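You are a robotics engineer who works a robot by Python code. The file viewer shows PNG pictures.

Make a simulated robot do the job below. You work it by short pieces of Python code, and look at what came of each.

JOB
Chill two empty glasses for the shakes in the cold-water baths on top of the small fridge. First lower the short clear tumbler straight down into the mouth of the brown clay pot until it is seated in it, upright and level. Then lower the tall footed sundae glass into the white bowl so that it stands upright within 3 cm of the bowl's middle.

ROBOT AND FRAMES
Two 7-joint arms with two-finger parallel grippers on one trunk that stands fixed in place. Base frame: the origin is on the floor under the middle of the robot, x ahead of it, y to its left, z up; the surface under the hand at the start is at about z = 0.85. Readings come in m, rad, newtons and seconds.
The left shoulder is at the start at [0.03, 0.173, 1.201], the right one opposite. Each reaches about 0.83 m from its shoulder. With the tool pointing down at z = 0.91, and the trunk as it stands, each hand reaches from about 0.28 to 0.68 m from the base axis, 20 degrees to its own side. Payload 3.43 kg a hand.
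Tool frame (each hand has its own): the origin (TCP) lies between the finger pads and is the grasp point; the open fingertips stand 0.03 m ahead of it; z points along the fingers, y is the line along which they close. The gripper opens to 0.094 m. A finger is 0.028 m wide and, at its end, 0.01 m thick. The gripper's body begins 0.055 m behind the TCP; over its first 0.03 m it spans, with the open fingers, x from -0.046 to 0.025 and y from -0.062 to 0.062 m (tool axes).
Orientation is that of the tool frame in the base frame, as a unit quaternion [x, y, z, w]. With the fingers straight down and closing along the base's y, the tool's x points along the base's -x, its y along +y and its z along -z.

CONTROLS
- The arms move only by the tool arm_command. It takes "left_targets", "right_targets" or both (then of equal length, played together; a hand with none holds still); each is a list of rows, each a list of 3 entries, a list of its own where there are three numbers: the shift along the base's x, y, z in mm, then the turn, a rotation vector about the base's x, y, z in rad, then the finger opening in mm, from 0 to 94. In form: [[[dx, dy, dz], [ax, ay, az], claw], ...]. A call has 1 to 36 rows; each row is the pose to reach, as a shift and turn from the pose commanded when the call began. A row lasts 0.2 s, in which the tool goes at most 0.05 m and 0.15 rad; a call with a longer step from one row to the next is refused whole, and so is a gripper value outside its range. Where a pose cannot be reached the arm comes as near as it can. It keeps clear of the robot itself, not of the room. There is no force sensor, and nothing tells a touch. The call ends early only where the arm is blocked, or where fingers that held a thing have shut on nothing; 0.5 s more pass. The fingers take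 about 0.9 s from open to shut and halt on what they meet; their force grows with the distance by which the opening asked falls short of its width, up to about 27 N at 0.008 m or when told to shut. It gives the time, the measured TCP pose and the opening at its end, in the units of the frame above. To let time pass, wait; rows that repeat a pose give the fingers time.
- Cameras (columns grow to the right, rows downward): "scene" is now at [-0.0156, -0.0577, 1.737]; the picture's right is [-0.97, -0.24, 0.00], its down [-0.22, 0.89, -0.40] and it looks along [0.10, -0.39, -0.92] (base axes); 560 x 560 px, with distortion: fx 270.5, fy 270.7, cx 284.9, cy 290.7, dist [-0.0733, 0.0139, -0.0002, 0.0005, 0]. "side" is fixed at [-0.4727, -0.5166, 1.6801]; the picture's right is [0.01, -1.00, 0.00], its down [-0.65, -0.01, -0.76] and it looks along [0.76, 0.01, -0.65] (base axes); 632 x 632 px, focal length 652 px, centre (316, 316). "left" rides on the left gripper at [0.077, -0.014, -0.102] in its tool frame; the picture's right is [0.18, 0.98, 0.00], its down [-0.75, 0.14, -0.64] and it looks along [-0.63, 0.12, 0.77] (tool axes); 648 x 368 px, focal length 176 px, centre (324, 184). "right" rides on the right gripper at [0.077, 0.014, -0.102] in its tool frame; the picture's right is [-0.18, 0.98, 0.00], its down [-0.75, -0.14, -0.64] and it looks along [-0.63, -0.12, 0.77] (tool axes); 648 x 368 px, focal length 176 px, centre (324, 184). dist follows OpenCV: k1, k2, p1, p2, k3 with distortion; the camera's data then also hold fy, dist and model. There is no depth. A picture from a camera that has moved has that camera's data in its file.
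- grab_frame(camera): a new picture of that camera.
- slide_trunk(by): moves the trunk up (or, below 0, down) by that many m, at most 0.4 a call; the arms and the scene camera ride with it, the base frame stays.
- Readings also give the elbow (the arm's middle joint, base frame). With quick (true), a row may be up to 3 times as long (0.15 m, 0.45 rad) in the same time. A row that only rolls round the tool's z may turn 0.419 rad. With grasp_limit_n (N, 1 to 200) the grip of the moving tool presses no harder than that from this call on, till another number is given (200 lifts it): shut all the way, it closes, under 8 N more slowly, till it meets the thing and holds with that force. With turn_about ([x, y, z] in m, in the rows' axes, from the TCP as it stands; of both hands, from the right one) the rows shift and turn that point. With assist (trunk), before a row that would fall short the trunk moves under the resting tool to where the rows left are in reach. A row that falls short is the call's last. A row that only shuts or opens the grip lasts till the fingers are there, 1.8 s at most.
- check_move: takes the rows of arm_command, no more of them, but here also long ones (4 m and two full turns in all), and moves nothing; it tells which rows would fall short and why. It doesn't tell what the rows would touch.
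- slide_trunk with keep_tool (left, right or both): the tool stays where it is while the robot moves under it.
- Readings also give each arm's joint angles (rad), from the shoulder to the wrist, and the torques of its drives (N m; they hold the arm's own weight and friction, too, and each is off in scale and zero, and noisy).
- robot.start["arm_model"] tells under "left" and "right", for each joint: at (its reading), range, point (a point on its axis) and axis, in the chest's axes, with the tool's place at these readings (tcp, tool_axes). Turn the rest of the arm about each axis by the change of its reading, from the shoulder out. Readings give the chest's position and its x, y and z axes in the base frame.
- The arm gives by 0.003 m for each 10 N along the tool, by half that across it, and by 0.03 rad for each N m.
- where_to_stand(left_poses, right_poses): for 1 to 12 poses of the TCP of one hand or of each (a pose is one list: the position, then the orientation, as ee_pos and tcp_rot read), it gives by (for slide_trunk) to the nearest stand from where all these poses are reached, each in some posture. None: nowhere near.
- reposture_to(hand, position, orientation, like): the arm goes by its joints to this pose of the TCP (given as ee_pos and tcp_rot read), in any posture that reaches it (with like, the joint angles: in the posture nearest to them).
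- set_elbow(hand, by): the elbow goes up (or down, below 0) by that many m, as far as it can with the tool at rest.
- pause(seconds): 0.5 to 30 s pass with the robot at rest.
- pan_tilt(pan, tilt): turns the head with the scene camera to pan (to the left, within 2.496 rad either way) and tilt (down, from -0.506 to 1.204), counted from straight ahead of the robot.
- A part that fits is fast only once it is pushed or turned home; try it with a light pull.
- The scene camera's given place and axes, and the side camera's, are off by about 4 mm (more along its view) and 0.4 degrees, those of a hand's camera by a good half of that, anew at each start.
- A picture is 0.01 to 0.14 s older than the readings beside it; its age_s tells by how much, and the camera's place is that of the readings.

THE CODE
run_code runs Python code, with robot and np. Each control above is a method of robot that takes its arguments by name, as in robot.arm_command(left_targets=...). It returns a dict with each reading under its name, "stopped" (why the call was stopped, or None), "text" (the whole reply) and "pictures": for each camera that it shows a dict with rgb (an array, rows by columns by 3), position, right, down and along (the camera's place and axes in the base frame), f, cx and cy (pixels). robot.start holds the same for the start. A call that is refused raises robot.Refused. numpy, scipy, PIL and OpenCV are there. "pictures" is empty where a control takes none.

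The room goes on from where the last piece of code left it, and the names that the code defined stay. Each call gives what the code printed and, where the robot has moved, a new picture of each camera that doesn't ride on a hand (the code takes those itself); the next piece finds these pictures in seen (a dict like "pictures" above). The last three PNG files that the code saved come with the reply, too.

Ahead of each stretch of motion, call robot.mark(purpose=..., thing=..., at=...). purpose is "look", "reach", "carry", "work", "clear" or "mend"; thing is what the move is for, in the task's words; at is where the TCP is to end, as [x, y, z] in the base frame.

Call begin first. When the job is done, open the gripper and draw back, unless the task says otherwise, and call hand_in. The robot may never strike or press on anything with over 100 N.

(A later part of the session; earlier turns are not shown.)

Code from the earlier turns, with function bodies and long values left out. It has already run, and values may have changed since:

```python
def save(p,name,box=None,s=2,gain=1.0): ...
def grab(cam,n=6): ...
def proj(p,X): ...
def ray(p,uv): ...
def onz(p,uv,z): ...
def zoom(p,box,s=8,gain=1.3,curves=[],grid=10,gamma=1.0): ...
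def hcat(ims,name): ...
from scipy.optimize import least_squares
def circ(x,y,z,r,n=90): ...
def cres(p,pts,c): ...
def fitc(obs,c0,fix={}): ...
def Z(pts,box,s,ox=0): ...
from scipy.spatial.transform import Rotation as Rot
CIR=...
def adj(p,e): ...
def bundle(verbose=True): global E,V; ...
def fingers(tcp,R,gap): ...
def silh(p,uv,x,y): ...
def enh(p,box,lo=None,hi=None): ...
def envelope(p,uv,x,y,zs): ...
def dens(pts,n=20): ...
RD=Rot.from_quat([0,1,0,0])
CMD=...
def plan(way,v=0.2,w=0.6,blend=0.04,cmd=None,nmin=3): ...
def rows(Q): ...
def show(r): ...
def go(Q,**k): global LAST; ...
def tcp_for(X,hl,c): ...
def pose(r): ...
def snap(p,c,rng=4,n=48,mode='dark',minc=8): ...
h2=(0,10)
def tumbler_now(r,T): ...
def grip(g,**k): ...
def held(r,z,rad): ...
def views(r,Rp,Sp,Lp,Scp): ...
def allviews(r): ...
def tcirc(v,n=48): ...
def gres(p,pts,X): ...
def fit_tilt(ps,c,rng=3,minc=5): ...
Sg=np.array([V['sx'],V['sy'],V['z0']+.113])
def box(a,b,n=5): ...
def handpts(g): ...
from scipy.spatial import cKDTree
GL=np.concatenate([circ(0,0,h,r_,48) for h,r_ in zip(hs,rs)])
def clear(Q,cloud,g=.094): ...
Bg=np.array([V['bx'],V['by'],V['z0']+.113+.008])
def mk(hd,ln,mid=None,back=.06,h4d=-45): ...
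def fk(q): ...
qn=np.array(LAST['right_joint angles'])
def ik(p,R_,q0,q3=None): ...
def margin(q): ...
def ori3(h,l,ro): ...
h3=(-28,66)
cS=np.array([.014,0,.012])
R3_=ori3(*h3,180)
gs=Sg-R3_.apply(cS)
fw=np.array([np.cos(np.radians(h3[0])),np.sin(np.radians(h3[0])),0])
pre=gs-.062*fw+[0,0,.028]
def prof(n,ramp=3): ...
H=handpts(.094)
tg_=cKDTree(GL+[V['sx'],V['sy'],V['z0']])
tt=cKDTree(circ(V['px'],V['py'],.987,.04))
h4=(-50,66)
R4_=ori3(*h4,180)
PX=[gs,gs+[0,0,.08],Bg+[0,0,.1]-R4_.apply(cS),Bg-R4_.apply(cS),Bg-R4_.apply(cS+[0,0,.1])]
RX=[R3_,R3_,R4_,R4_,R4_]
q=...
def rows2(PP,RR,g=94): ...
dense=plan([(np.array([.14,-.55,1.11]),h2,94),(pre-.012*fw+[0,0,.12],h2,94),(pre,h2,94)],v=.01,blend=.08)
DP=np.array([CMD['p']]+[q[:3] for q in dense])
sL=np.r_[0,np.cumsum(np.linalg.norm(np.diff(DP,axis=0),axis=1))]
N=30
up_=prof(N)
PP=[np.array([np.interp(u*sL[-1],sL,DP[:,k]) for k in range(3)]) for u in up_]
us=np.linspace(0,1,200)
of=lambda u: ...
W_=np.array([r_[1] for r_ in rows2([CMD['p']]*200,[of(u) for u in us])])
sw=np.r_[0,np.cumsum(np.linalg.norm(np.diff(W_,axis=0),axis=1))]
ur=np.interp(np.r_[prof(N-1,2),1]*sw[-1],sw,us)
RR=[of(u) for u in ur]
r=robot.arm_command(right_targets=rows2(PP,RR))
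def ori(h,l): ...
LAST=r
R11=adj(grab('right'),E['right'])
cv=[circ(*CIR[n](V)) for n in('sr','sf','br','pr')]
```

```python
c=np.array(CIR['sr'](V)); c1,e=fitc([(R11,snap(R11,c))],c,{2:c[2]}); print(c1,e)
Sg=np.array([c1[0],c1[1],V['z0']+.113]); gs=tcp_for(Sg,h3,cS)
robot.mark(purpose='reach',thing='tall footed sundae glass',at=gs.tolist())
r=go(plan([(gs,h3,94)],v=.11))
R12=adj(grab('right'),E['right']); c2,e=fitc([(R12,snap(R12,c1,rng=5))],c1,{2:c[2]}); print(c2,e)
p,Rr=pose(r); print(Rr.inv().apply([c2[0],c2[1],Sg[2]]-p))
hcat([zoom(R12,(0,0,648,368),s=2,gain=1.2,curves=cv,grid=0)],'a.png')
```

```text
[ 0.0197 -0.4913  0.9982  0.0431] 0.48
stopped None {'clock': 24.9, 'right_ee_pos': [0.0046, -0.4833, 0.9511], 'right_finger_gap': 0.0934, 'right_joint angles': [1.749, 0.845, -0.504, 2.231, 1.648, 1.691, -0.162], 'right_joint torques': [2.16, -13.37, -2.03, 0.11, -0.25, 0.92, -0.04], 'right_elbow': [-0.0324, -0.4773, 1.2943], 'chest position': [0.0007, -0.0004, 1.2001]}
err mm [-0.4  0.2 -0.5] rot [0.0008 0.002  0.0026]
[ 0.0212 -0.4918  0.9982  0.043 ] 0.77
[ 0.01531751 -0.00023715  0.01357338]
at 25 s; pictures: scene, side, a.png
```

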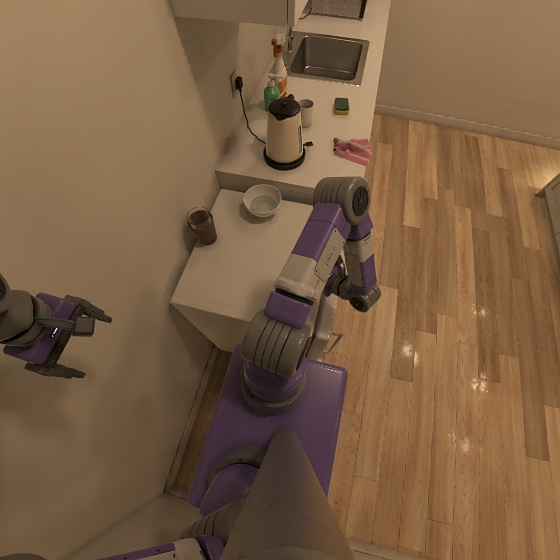

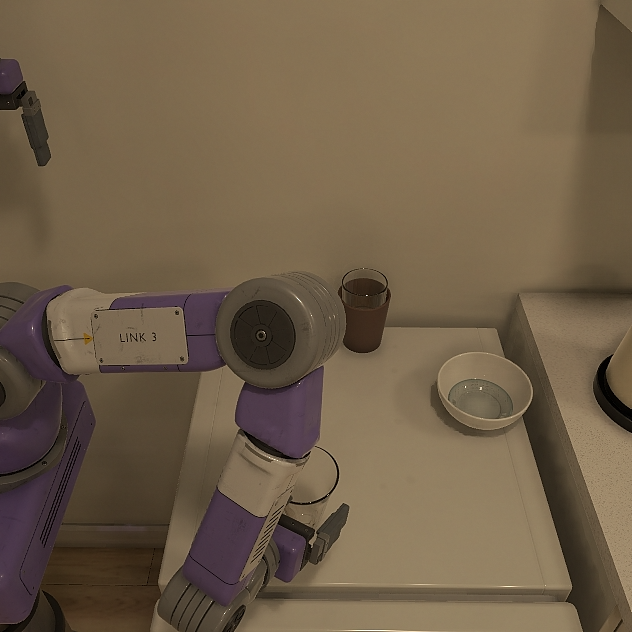

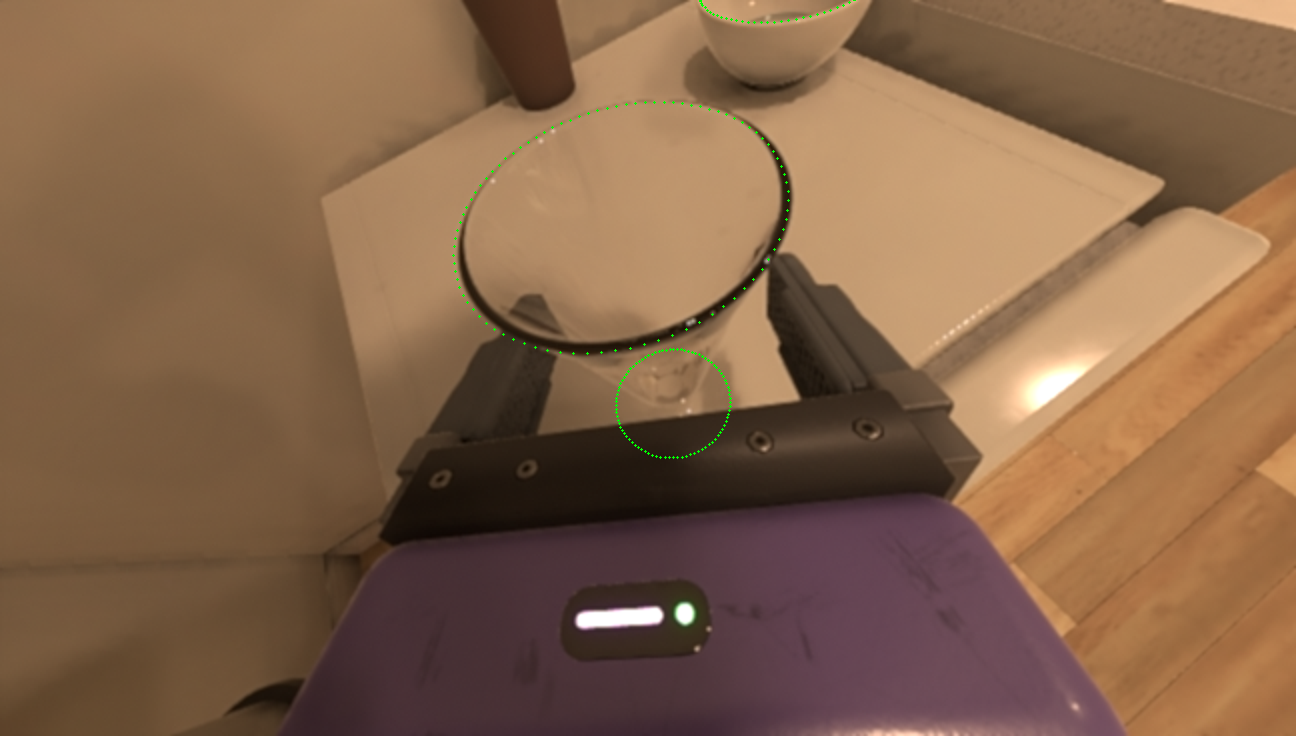

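```python
r=grip(0,grasp_limit_n=18); rS=r
R13=adj(grab('right'),E['right']); c3,e=fitc([(R13,snap(R13,c2,rng=6))],c2,{2:c[2]}); print(c3,e)
hcat([zoom(R12,(215,35,425,230),s=4,gain=1.2,grid=0),zoom(R13,(215,35,425,230),s=4,gain=1.2,grid=0)],'a.png')
Bg=np.array([V['bx'],V['by'],V['z0']+.113]); h4=(-35,66)
over=tcp_for(Bg+[0,0,.095],h4,cS)
Q=plan([(CMD['p']+[0,0,.085],h3,0),(over+[-.03,.036,.015],h4,0),(over,h4,0)],v=.17,blend=.05)
print(robot.check_move(right_targets=rows(Q+[np.r_[tcp_for(Bg,h4,cS),h4,0],np.r_[tcp_for(Bg,h4,cS+[0,0,.11]),h4,0]]))['text'])
```

```text
stopped None {'clock': 26.3, 'right_ee_pos': [0.0047, -0.4833, 0.9508], 'right_finger_gap': 0.0699, 'right_joint angles': [1.749, 0.845, -0.503, 2.232, 1.649, 1.691, -0.164], 'right_joint torques': [2.37, -13.71, -2.1, -0.24, -0.33, 1.06, -0.02], 'right_elbow': [-0.0345, -0.4787, 1.294], 'chest position': [0.0006, -0.0004, 1.2001]}
err mm [-0.3  0.2 -0.8] rot [-0.0004  0.004   0.0013]
[ 0.0205 -0.4934  0.9982  0.0431] 0.62
every row is in reach
at 26 s; pictures: scene, side, a.png
```

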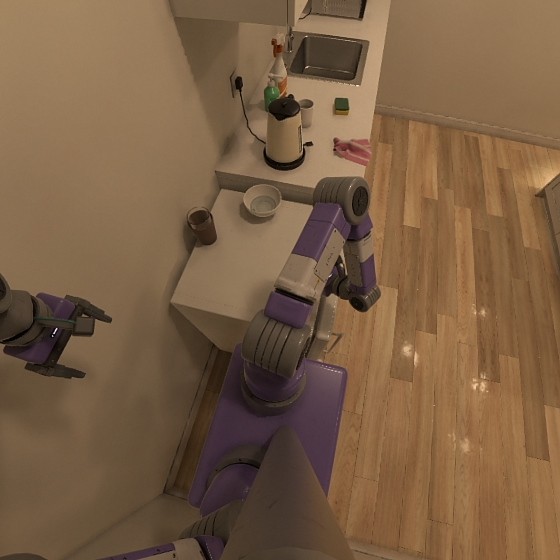

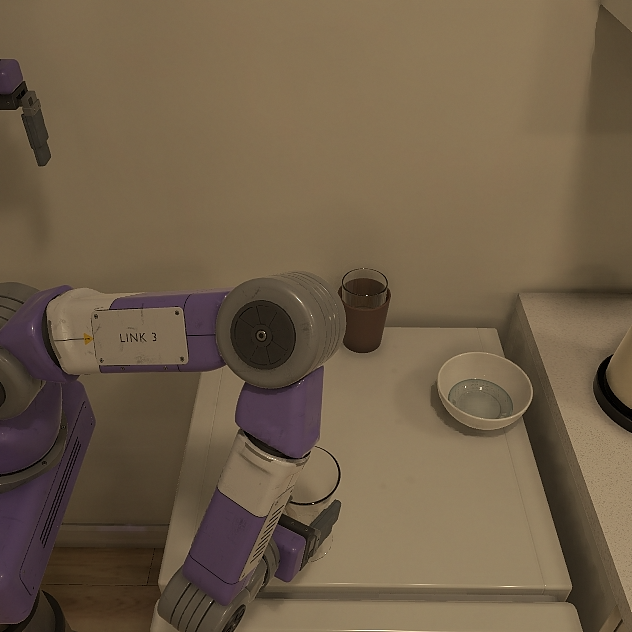

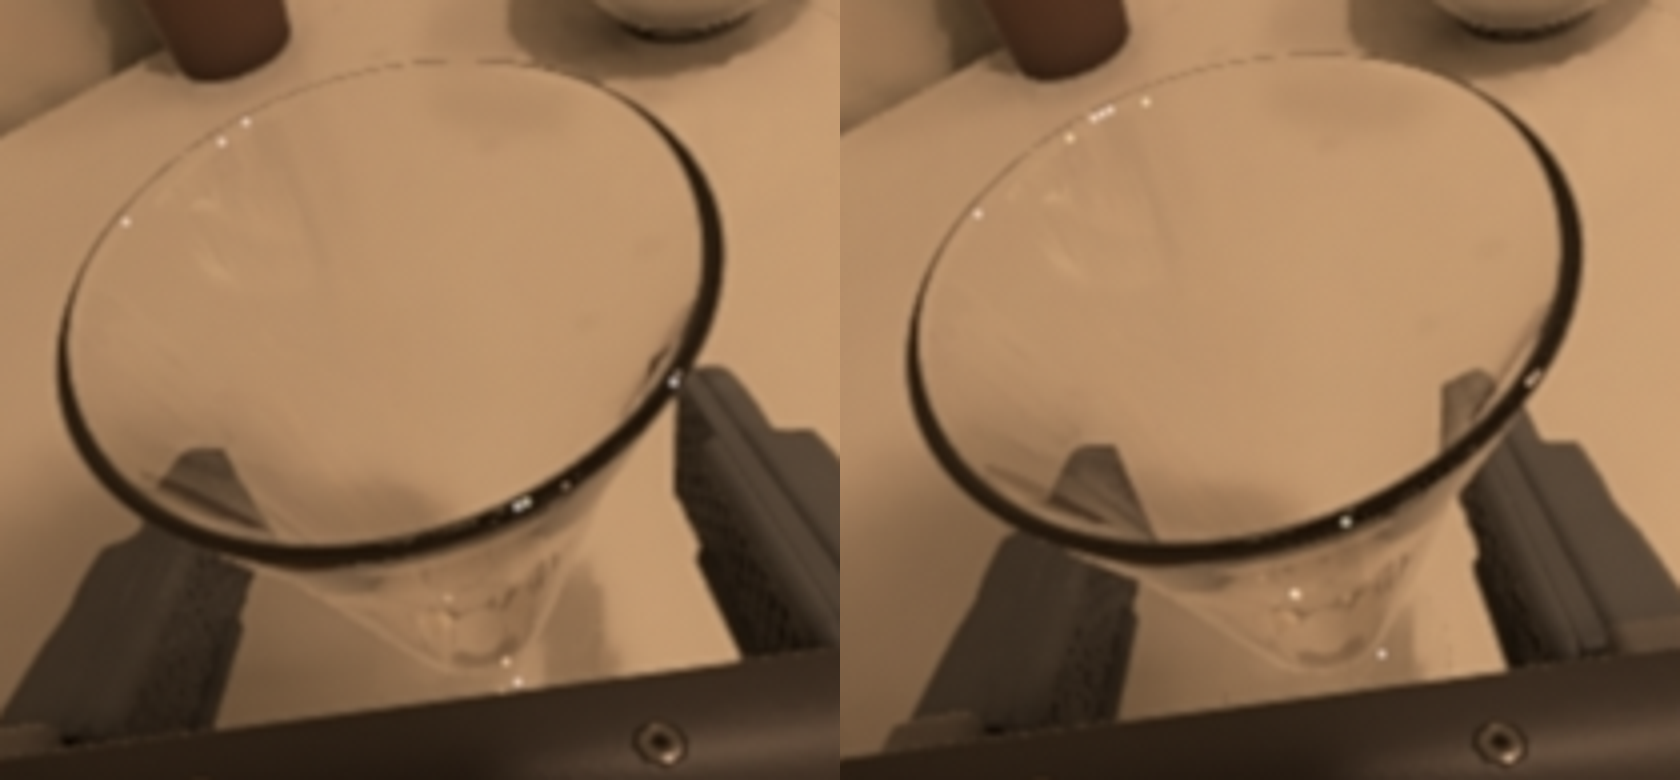

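```python
h4=(-50,66); cS=np.array([.015,0,.013])
over=tcp_for(Bg+[0,0,.09],h4,cS)
Q=plan([(CMD['p']+[0,0,.085],h3,0),(over+[-.03,.036,.02],h4,0),(over,h4,0)],v=.17,blend=.05)
ck=robot.check_move(right_targets=rows(Q+[np.r_[tcp_for(Bg,h4,cS),h4,0],np.r_[tcp_for(Bg,h4,cS+[0,0,.11]),h4,0]]))['text']; print(ck)
assert ck=='every row is in reach'
robot.mark(purpose='carry',thing='tall footed sundae glass into the white bowl',at=tcp_for(Bg+[0,0,.015],h4,cS).tolist())
r=go(Q)
def heldS(r,h,rad):
    p,Rr=pose(r); pg,Rg=pose(rS)
    return p+Rr.apply(cS+Rg.inv().apply(circ(0,0,h-.113,rad)))
def bviews(r):
    Ra,Sa,Sc=[adj(grab(c,10),E[c]) for c in('right','side','scene')]
    cv=[circ(*CIR[n](V),n=40) for n in('br',)]+[heldS(r,.1517,.0436)[::2],heldS(r,.002,.0366)[::2]]
    hcat([zoom(Ra,(215,35,425,260),s=5,gain=1.2,curves=cv,grid=0)],'a.png')
    hcat([zoom(Sa,(425,235,570,440),s=5,gain=1.4,curves=cv,grid=0),zoom(Sc,(220,140,310,230),s=8,gain=1.3,curves=cv,grid=0)],'b.png')
    return Ra,Sa,Sc
I14=bviews(r)
```

```text
every row is in reach
stopped None {'clock': 30.1, 'right_ee_pos': [0.2432, -0.7596, 1.0405], 'right_finger_gap': 0.0692, 'right_joint angles': [1.138, 0.595, -0.309, 1.723, 2.435, 0.784, 0.442], 'right_joint torques': [-0.86, -20.27, -0.06, -5.59, 0.28, 1.56, -0.05], 'right_elbow': [0.1105, -0.4422, 1.3638], 'chest position': [0.0007, -0.0008, 1.2001]}
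err mm [ 0.4 -0.7 -0.6] rot [0.0047 0.     0.0017]
at 30 s; pictures: scene, side, a.png, b.png
```

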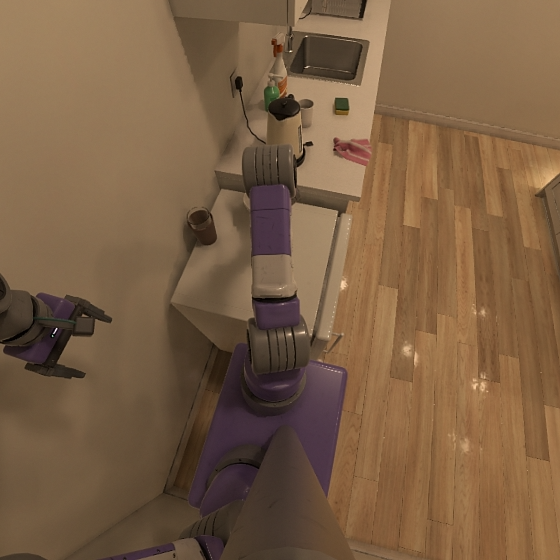

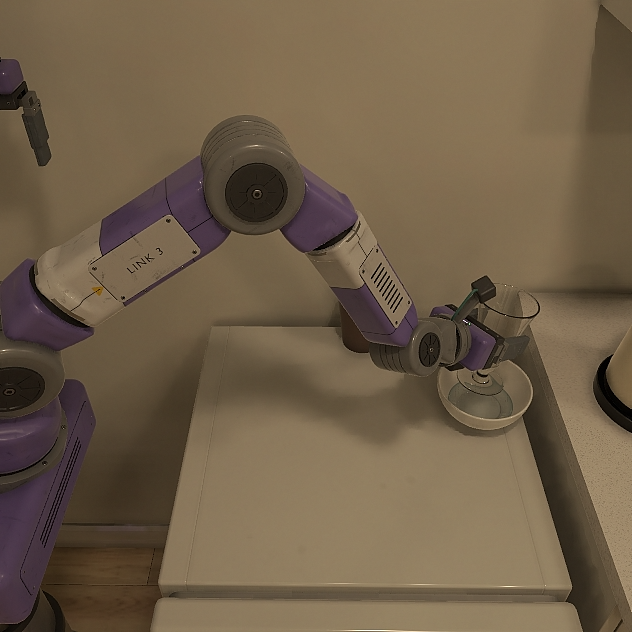

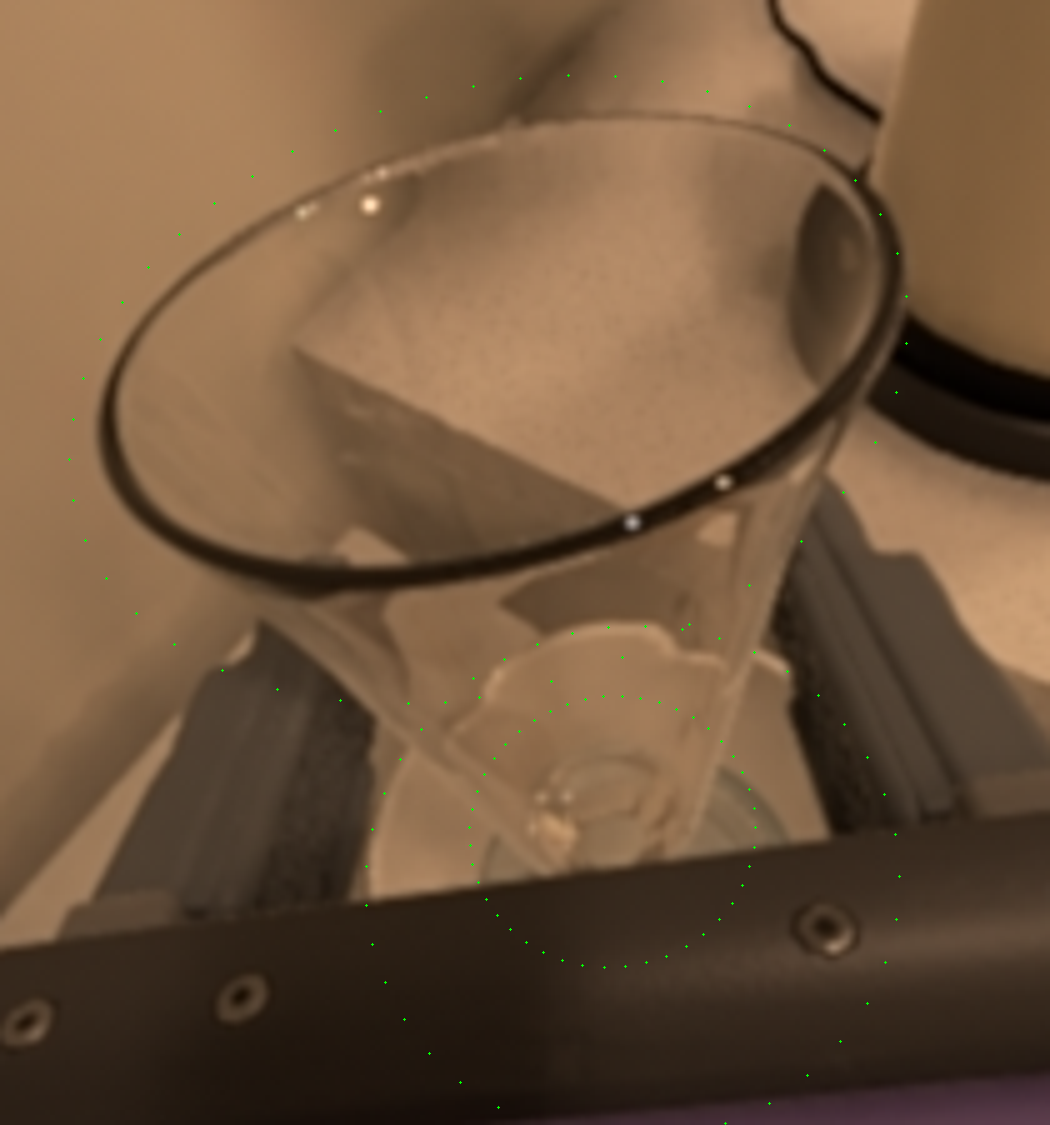

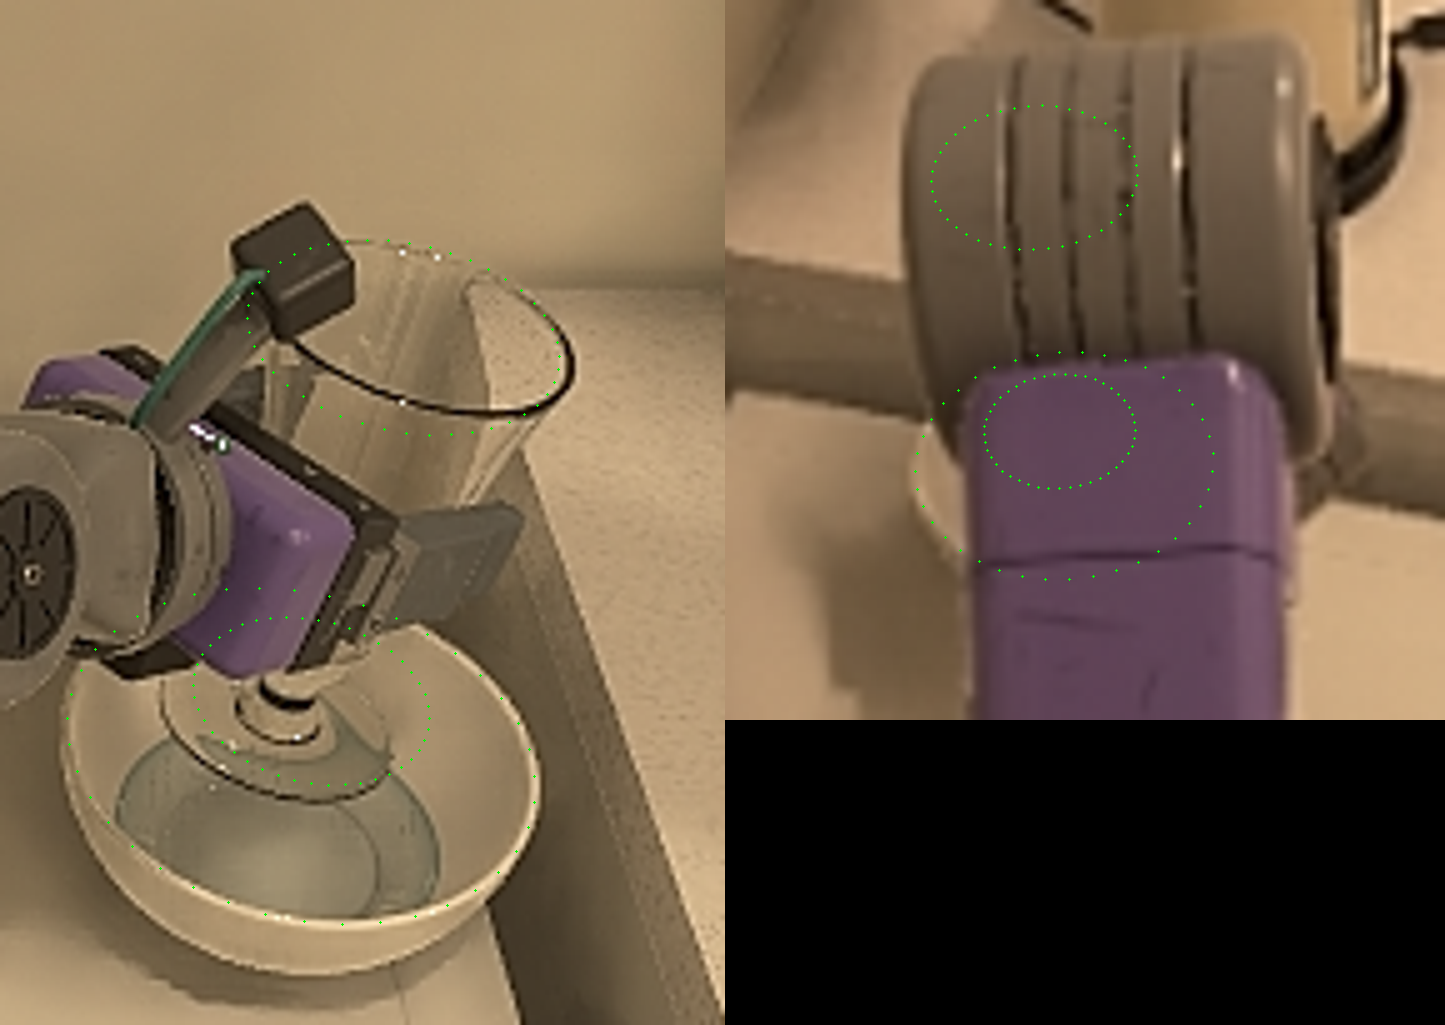

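```python
Ra,Sa,_=I14
rim_r=Z([(108,430),(135,340),(200,265),(300,203),(450,145),(640,114),(760,130),(850,182),(893,265),(870,365),(790,450),(632,522),(500,558),(370,578),(240,570),(150,520)],(215,35),5)
rim_s=Z([(360,241),(437,256),(500,283),(550,322),(571,365),(555,398),(500,413),(440,409),(380,394),(320,362)],(425,235),5)
foot_s=Z([(162,705),(175,742),(220,778),(280,798),(330,800),(370,787),(390,755)],(425,235),5)
def gl(v,h,rad,n=360): return v[:3]+Rot.from_rotvec([v[3],v[4],0]).apply(circ(0,0,h-.113,rad,n))
def fit_glass(obs,v0,r):
    s=least_squares(lambda v:np.concatenate([gres(p,q,gl(v,h,rad))/sg for p,q,h,rad,sg in obs]),v0,x_scale=.01,loss='soft_l1'); v=s.x
    Rg=Rot.from_rotvec([v[3],v[4],0]); ax=Rg.apply([0,0,1]); hd=np.radians(CMD['hl'][0]); f_=np.array([np.cos(hd),np.sin(hd),0]); l_=np.cross([0,0,1],f_)
    p,Rr=pose(r)
    print('pt',v[:3].round(4),'tilt fwd,left',np.degrees([ax@f_,ax@l_]).round(1),'foot',(v[:3]-.113*ax).round(4),'in tool',Rr.inv().apply(v[:3]-p).round(4),Rr.inv().apply(ax).round(3),'res',np.sqrt(np.mean(s.fun**2)).round(2))
    return v
v14=fit_glass([(Ra,rim_r,.1517,.0436,1.),(Sa,rim_s,.1517,.0438,.4),(Sa,foot_s,.002,.0366,.4)],np.r_[Bg+[0,0,.09],0,0],LAST)
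print(V['bx'],V['by'])
v13=fit_glass([(R13,snap(R13,c3,rng=4),.1517,.0436,1.)],np.r_[Sg,0,0],rS)
_=fit_glass([(Ra,snap(Ra,gl(v14,.1517,.0436,48),rng=4),.1517,.0436,1.)],v14,LAST)
Rb=grab('right'); print(np.abs(Rb['rgb']-Ra['rgb'])[40:200,220:420].max())
```

```text
pt [ 0.2553 -0.7747  1.0477] tilt fwd,left [10.  -0.6] foot [ 0.2435 -0.7589  0.9364] in tool [0.0145 0.0004 0.0147] [ 0.97   0.007 -0.245] res 1.67
0.2543741058894107 -0.7727146987045285
pt [ 0.0227 -0.4945  0.9586] tilt fwd,left [-1.5 -0.4] foot [ 0.0252 -0.4963  0.8457] in tool [0.0158 0.0015 0.016 ] [ 0.901 -0.002 -0.435] res 0.28
pt [ 0.2555 -0.7768  1.0459] tilt fwd,left [9.4 0.2] foot [ 0.2432 -0.7629  0.9345] in tool [0.0136 0.0017 0.017 ] [ 0.967 -0.007 -0.255] res 0.3
5.300000000000011
at 30 s; pictures: none, as the robot has not moved
```

```python
cS=np.array([.0145,.0004,.0147]); h5=(-50,76)
mid=np.array([V['bx'],V['by'],.890+.113])
Q=plan([(tcp_for(mid,h5,cS),h5,0)],v=.06,w=.25)
ck=robot.check_move(right_targets=rows(Q+[np.r_[tcp_for(Bg,h5,cS),h5,0],np.r_[tcp_for(Bg+[0,0,.04],h5,cS+[0,0,.11]),h5,0]]))['text']; print(ck)
assert ck=='every row is in reach'
robot.mark(purpose='carry',thing='tall footed sundae glass into the white bowl',at=tcp_for(Bg+[0,0,.015],h5,cS).tolist())
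r=go(Q)
def bviews(r,v=None):
    Ra,Sa=[adj(grab(c,10),E[c]) for c in('right','side')]
    p,Rr=pose(r); v=np.r_[p+Rr.apply(cS),0,0] if v is None else v
    cv=[circ(*CIR['br'](V),n=40),gl(v,.1517,.0436,40),gl(v,.002,.0366,40)]
    hcat([zoom(Ra,(215,35,425,260),s=5,gain=1.2,curves=cv,grid=0)],'a.png')
    hcat([zoom(Sa,(425,280,560,440),s=7,gain=1.4,curves=cv,grid=0)],'b.png')
    return Ra,Sa
Ra,Sa=bviews(r)
```

```text
every row is in reach
stopped None {'clock': 32.0, 'right_ee_pos': [0.2451, -0.759, 0.9943], 'right_finger_gap': 0.0692, 'right_joint angles': [1.182, 0.792, -0.286, 1.672, 2.595, 1.073, 0.298], 'right_joint torques': [-1.07, -20.24, -0.07, -4.96, 0.38, 1.74, -0.04], 'right_elbow': [0.1158, -0.4675, 1.3085], 'chest position': [0.0007, -0.0007, 1.2001]}
err mm [ 1.8 -0.2  1.8] rot [0.0039 0.0041 0.0015]
at 32 s; pictures: scene, side, a.png, b.png
```

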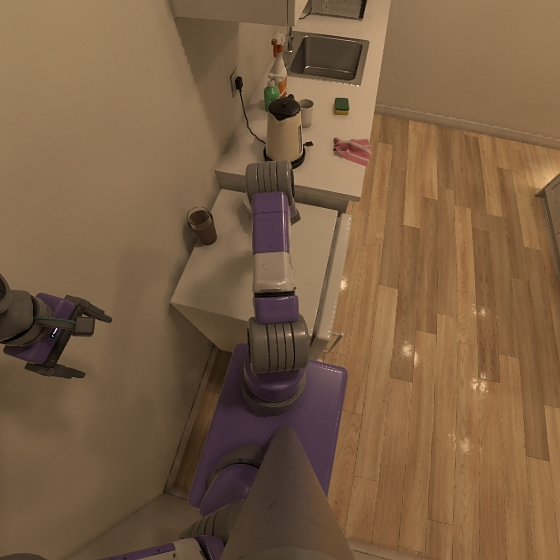

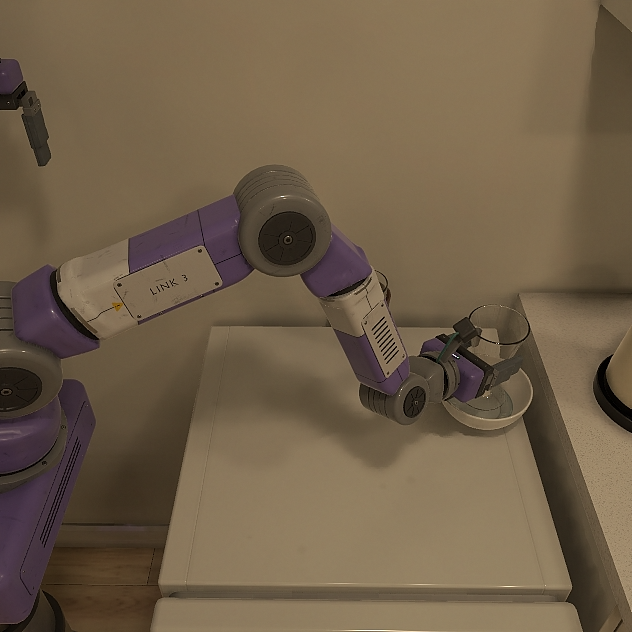

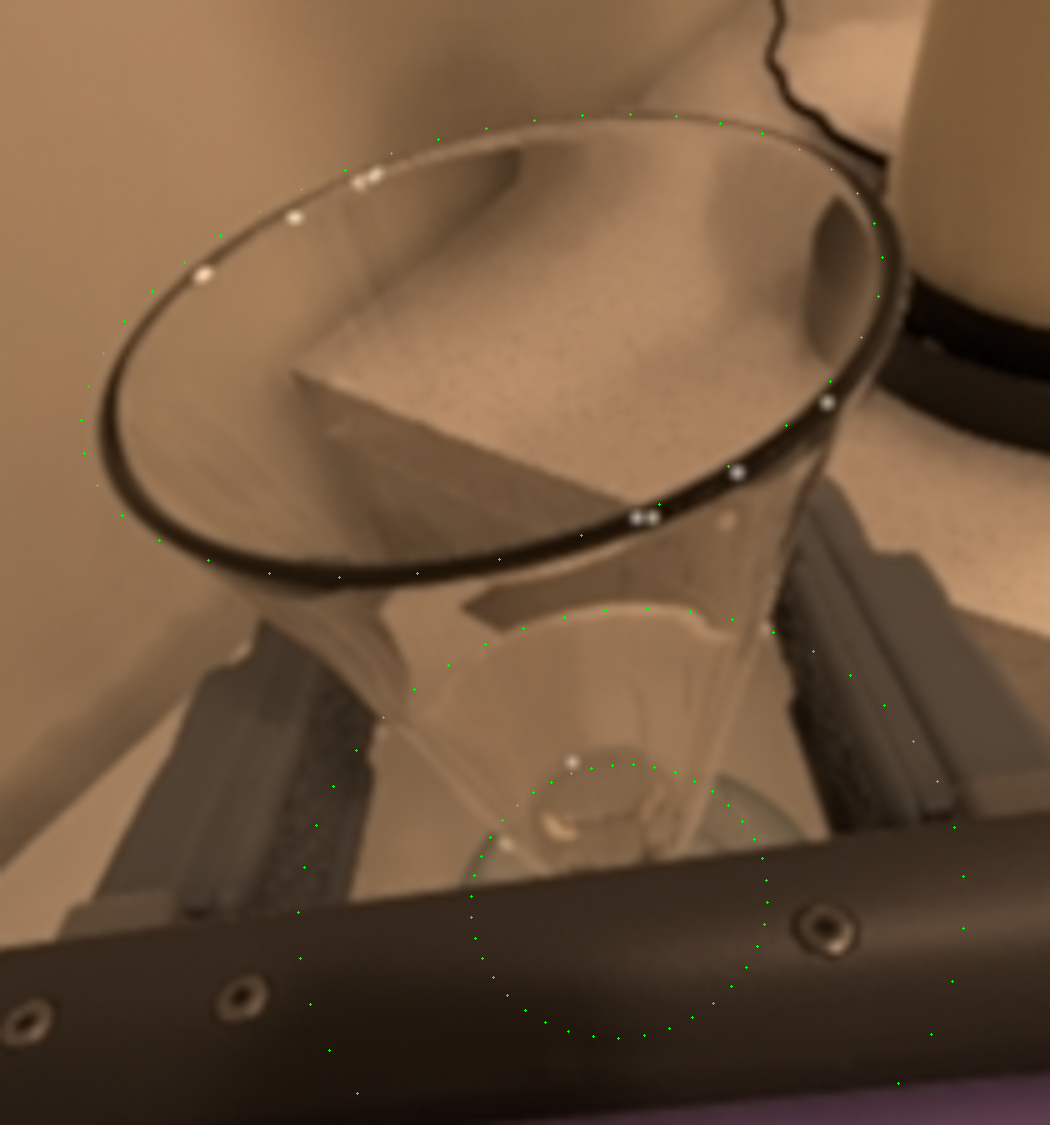

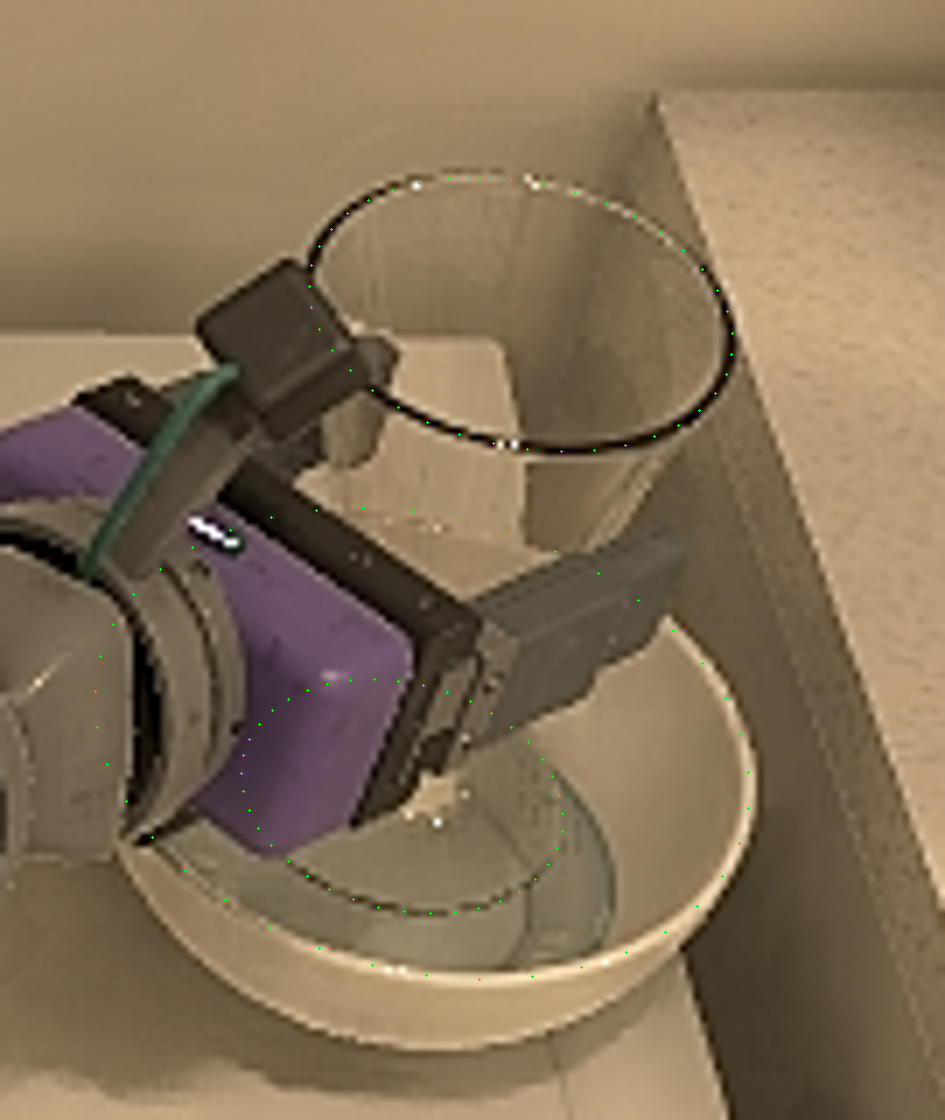

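```python
p,Rr=pose(LAST); print(p+Rr.apply(cS))
r=go(plan([(CMD['p']+[-.001,0,-.027],h5,0)],v=.035))
p,Rr=pose(r); print('foot',p+Rr.apply(cS)-[0,0,.113])
Ra,Sa=bviews(r)
```

```text
[ 0.2562809  -0.77289454  1.00471294]
stopped None {'clock': 33.5, 'right_ee_pos': [0.2408, -0.7583, 0.9667], 'right_finger_gap': 0.0692, 'right_joint angles': [1.199, 0.866, -0.279, 1.627, 2.611, 1.101, 0.286], 'right_joint torques': [-1.45, -20.21, 0.06, -5.2, 0.34, 1.57, 0.01], 'right_elbow': [0.1157, -0.4708, 1.2866], 'chest position': [0.0007, -0.0008, 1.2001]}
err mm [-1.5  0.5  1.2] rot [0.0039 0.0041 0.0015]
foot [ 0.2519809  -0.77219454  0.86411294]
at 34 s; pictures: scene, side, a.png, b.png
```

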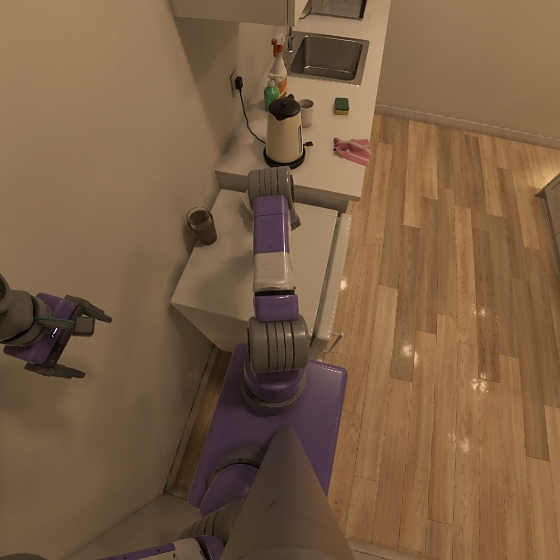

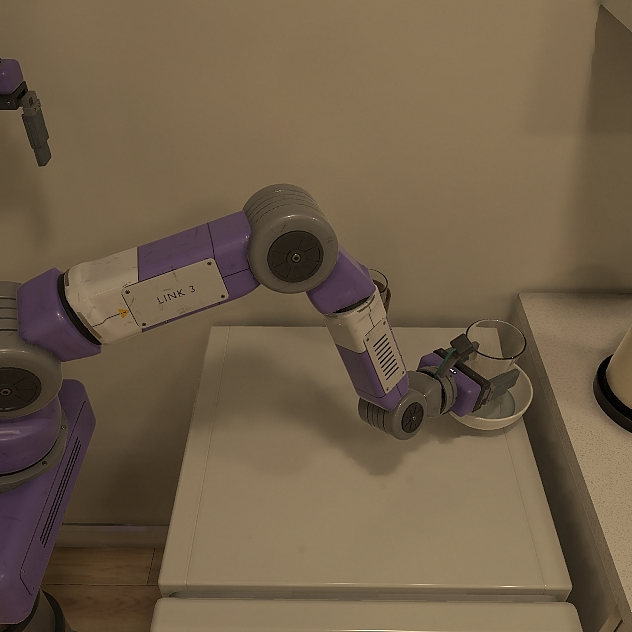

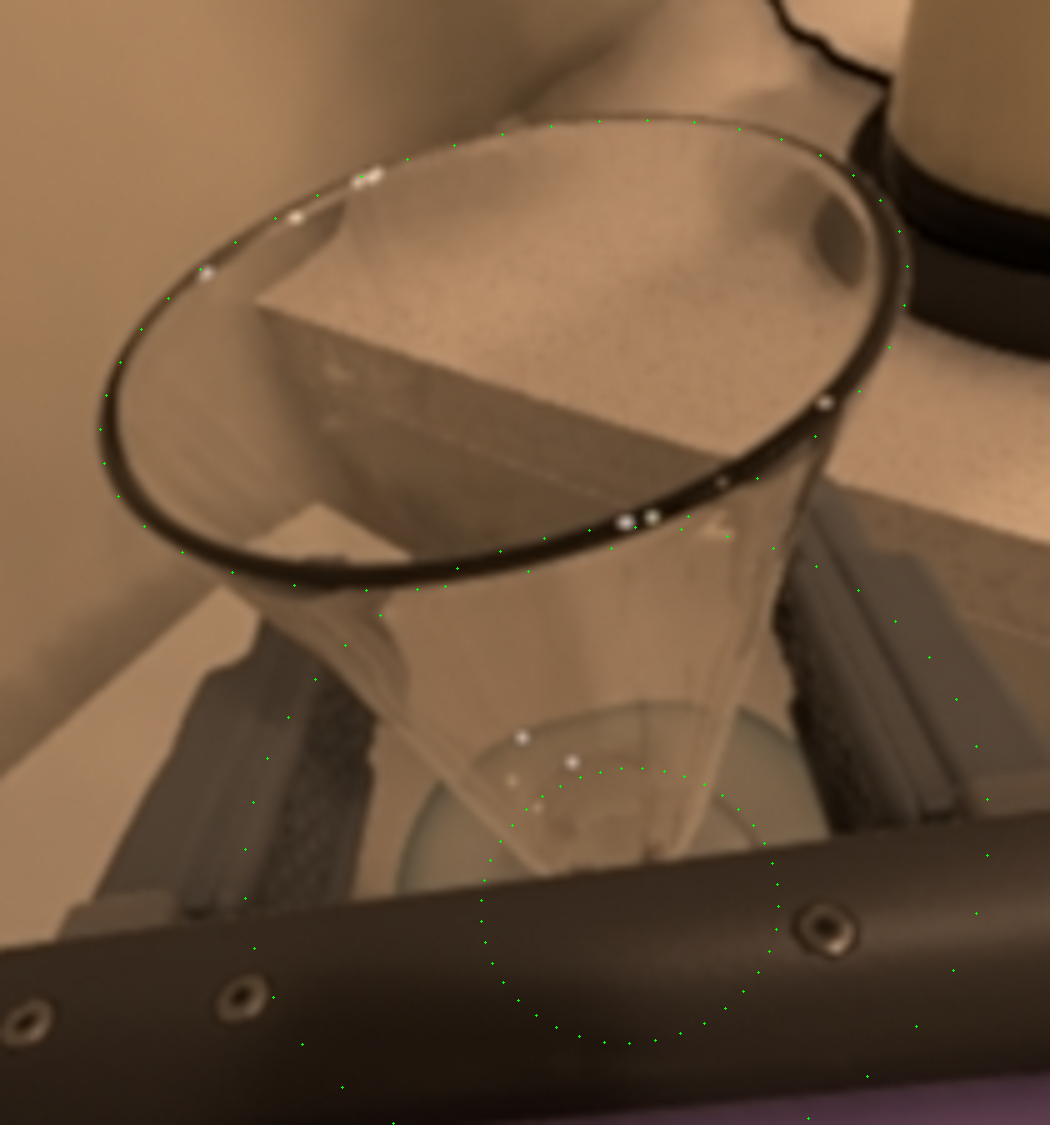

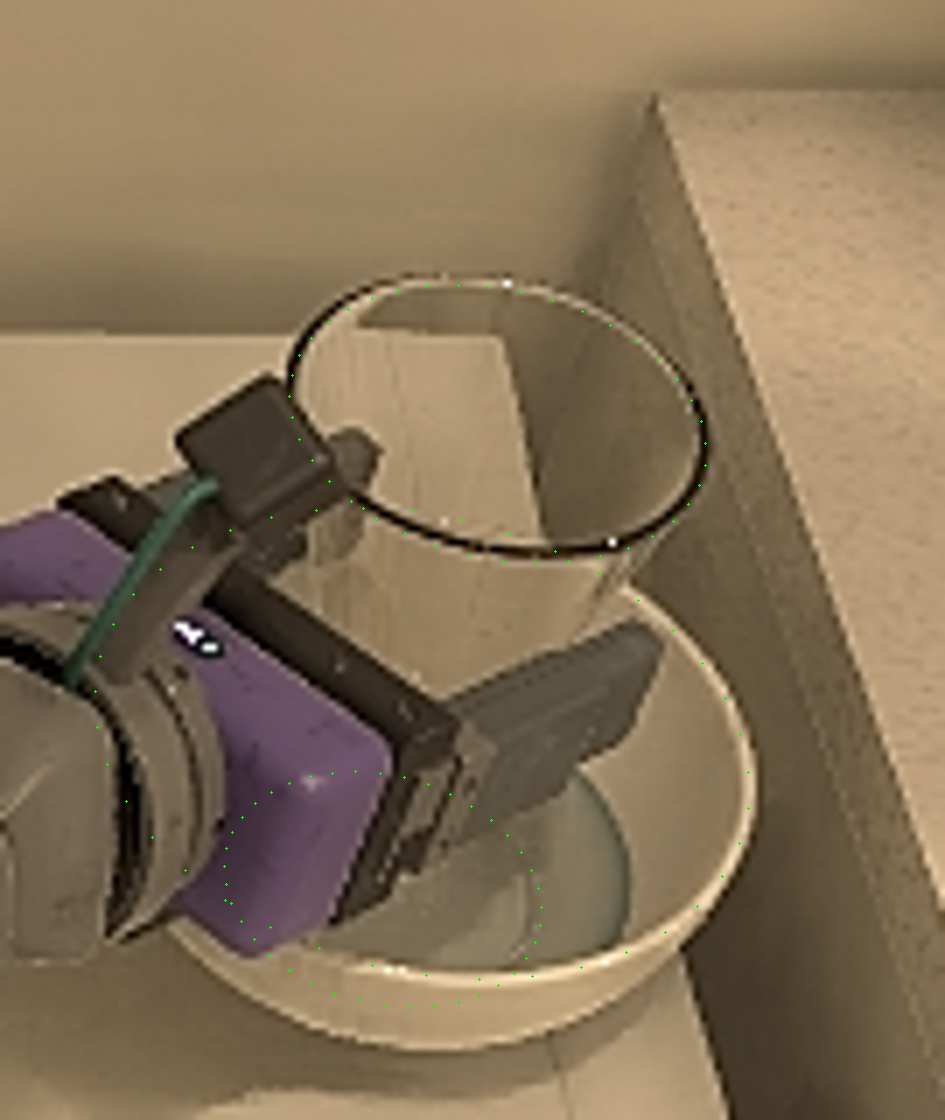

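```python
r=go(plan([(CMD['p']+[.001,0,-.005],h5,0)],v=.02))
p,Rr=pose(r); print('foot',p+Rr.apply(cS)-[0,0,.113])
Ra,Sa=bviews(r)
```

```text
stopped None {'clock': 34.4, 'right_ee_pos': [0.2428, -0.7606, 0.9634], 'right_finger_gap': 0.0692, 'right_joint angles': [1.201, 0.878, -0.278, 1.614, 2.613, 1.103, 0.286], 'right_joint torques': [-0.59, -18.86, 0.25, -4.62, 0.27, 1.26, 0.02], 'right_elbow': [0.1216, -0.4745, 1.2823], 'chest position': [0.0007, -0.0007, 1.2001]}
err mm [-0.5 -1.8  2.9] rot [0.0033 0.0026 0.0021]
foot [ 0.25397317 -0.77448181  0.86083819]
at 34 s; pictures: scene, side, a.png, b.png
```

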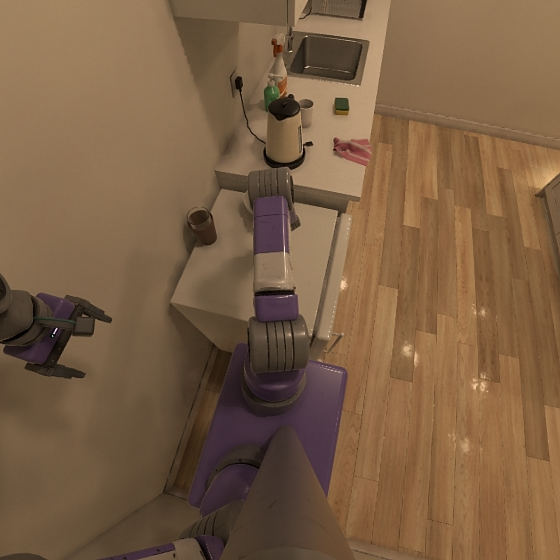

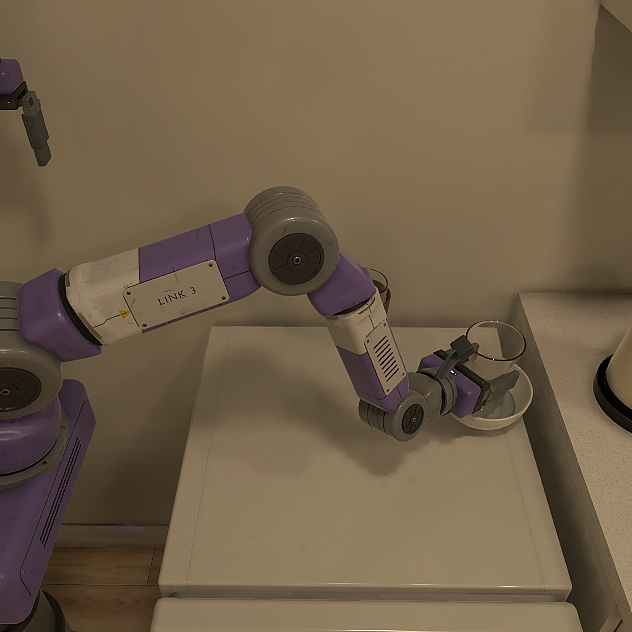

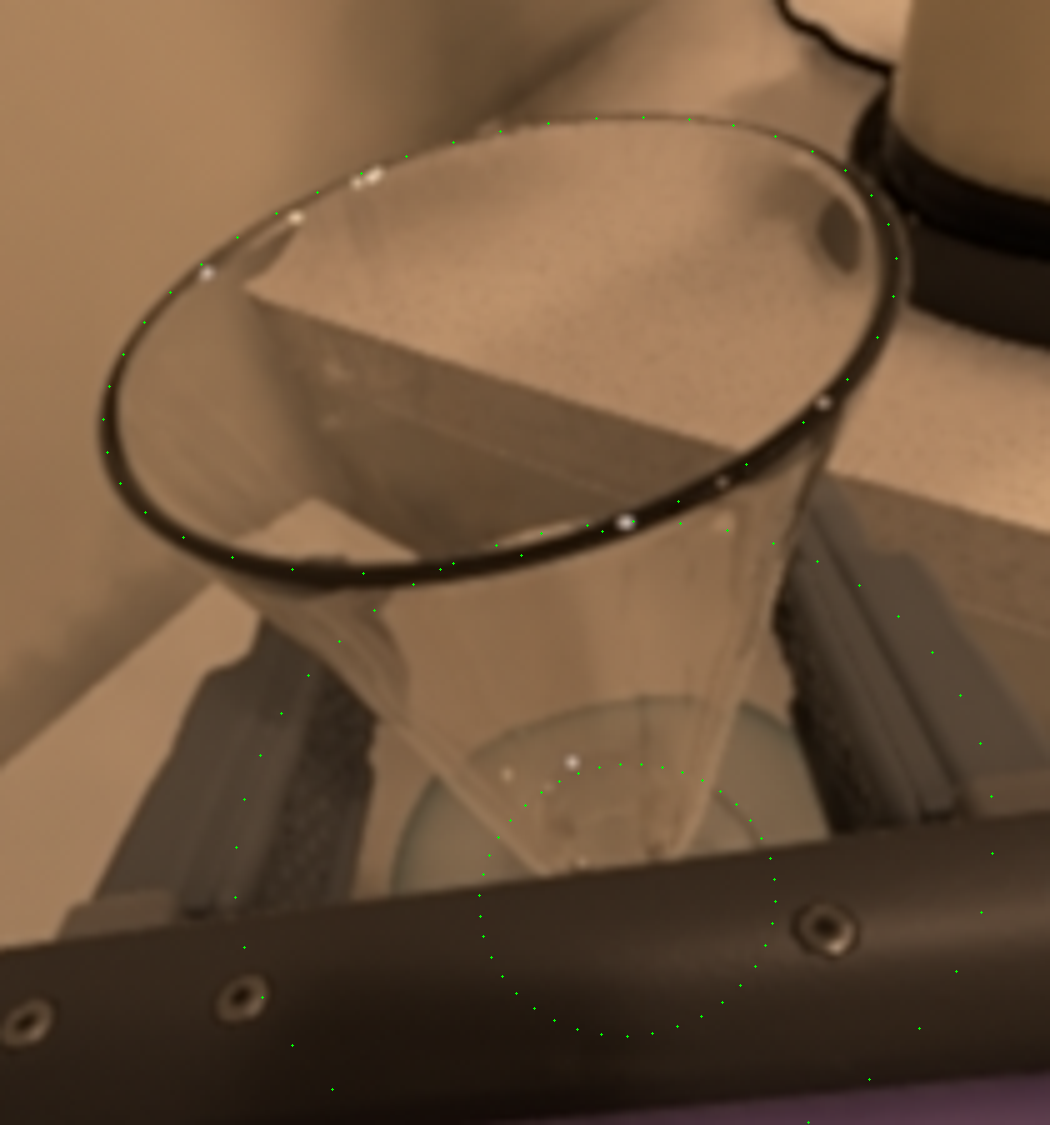

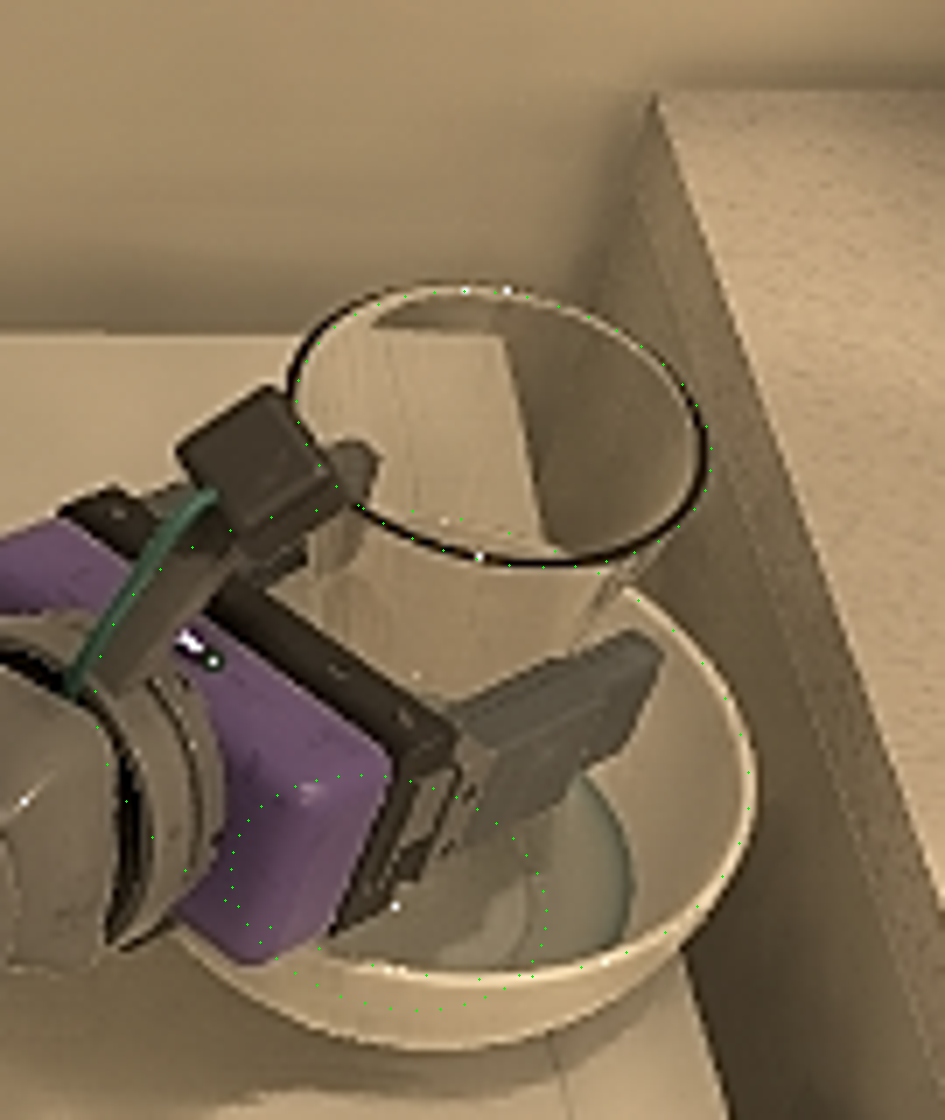

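```python
p0=CMD['p'].copy(); bk=-CMD['R'].apply([0,0,1]); p1=p0+.06*bk; p2=p0+.13*bk+[0,0,.04]
robot.mark(purpose='clear',thing='tall footed sundae glass',at=p2.tolist())
r=go([np.r_[p0,h5,94]]+plan([(p1,h5,94),(p2,h5,94)],v=.13))
Ra,Sa,Sc,La=[adj(grab(c,10),E[c]) for c in('right','side','scene','left')]
v=np.r_[V['bx'],V['by'],.861+.113,0,0]
cv=[circ(*CIR['br'](V),n=40),gl(v,.1517,.0436,40),circ(*CIR['pr'](V),n=40),circ(V['px'],V['py'],.985,.039,40)]
hcat([zoom(Ra,(215,25,425,230),s=5,gain=1.2,curves=cv,grid=0)],'a.png')
hcat([zoom(Sa,(425,280,560,440),s=6,gain=1.4,curves=cv,grid=0),zoom(Sc,(170,140,310,260),s=7,gain=1.3,curves=cv,grid=0)],'b.png')
hcat([zoom(La,(0,20,150,120),s=7,gain=1.2,gamma=.8,curves=cv[2:])],'c.png')
vv=fit_tilt([Ra,Sa],np.array([V['bx'],V['by'],1.0127,.0436]))
print('offset from bowl middle mm',((vv[:2]-[V['bx'],V['by']])*1000).round(1))
```

```text
stopped None {'clock': 37.0, 'right_ee_pos': [0.1624, -0.6619, 1.0345], 'right_finger_gap': 0.0937, 'right_joint angles': [1.257, 0.565, -0.358, 2.161, 2.482, 1.356, 0.197], 'right_joint torques': [0.25, -14.79, -0.51, -2.92, -0.01, 1.08, 0.02], 'right_elbow': [0.0809, -0.4437, 1.372], 'chest position': [0.0005, -0.0003, 1.2001]}
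err mm [0.2 0.3 2.6] rot [ 0.0031  0.0031 -0.0017]
rim [ 0.2526 -0.7718  1.0117] r 0.0432 tilt deg [-0.5  1.5] res 0.36 [35, 36]
offset from bowl middle mm [-1.7  0.9]
at 37 s; pictures: scene, side, a.png, b.png, c.png
```

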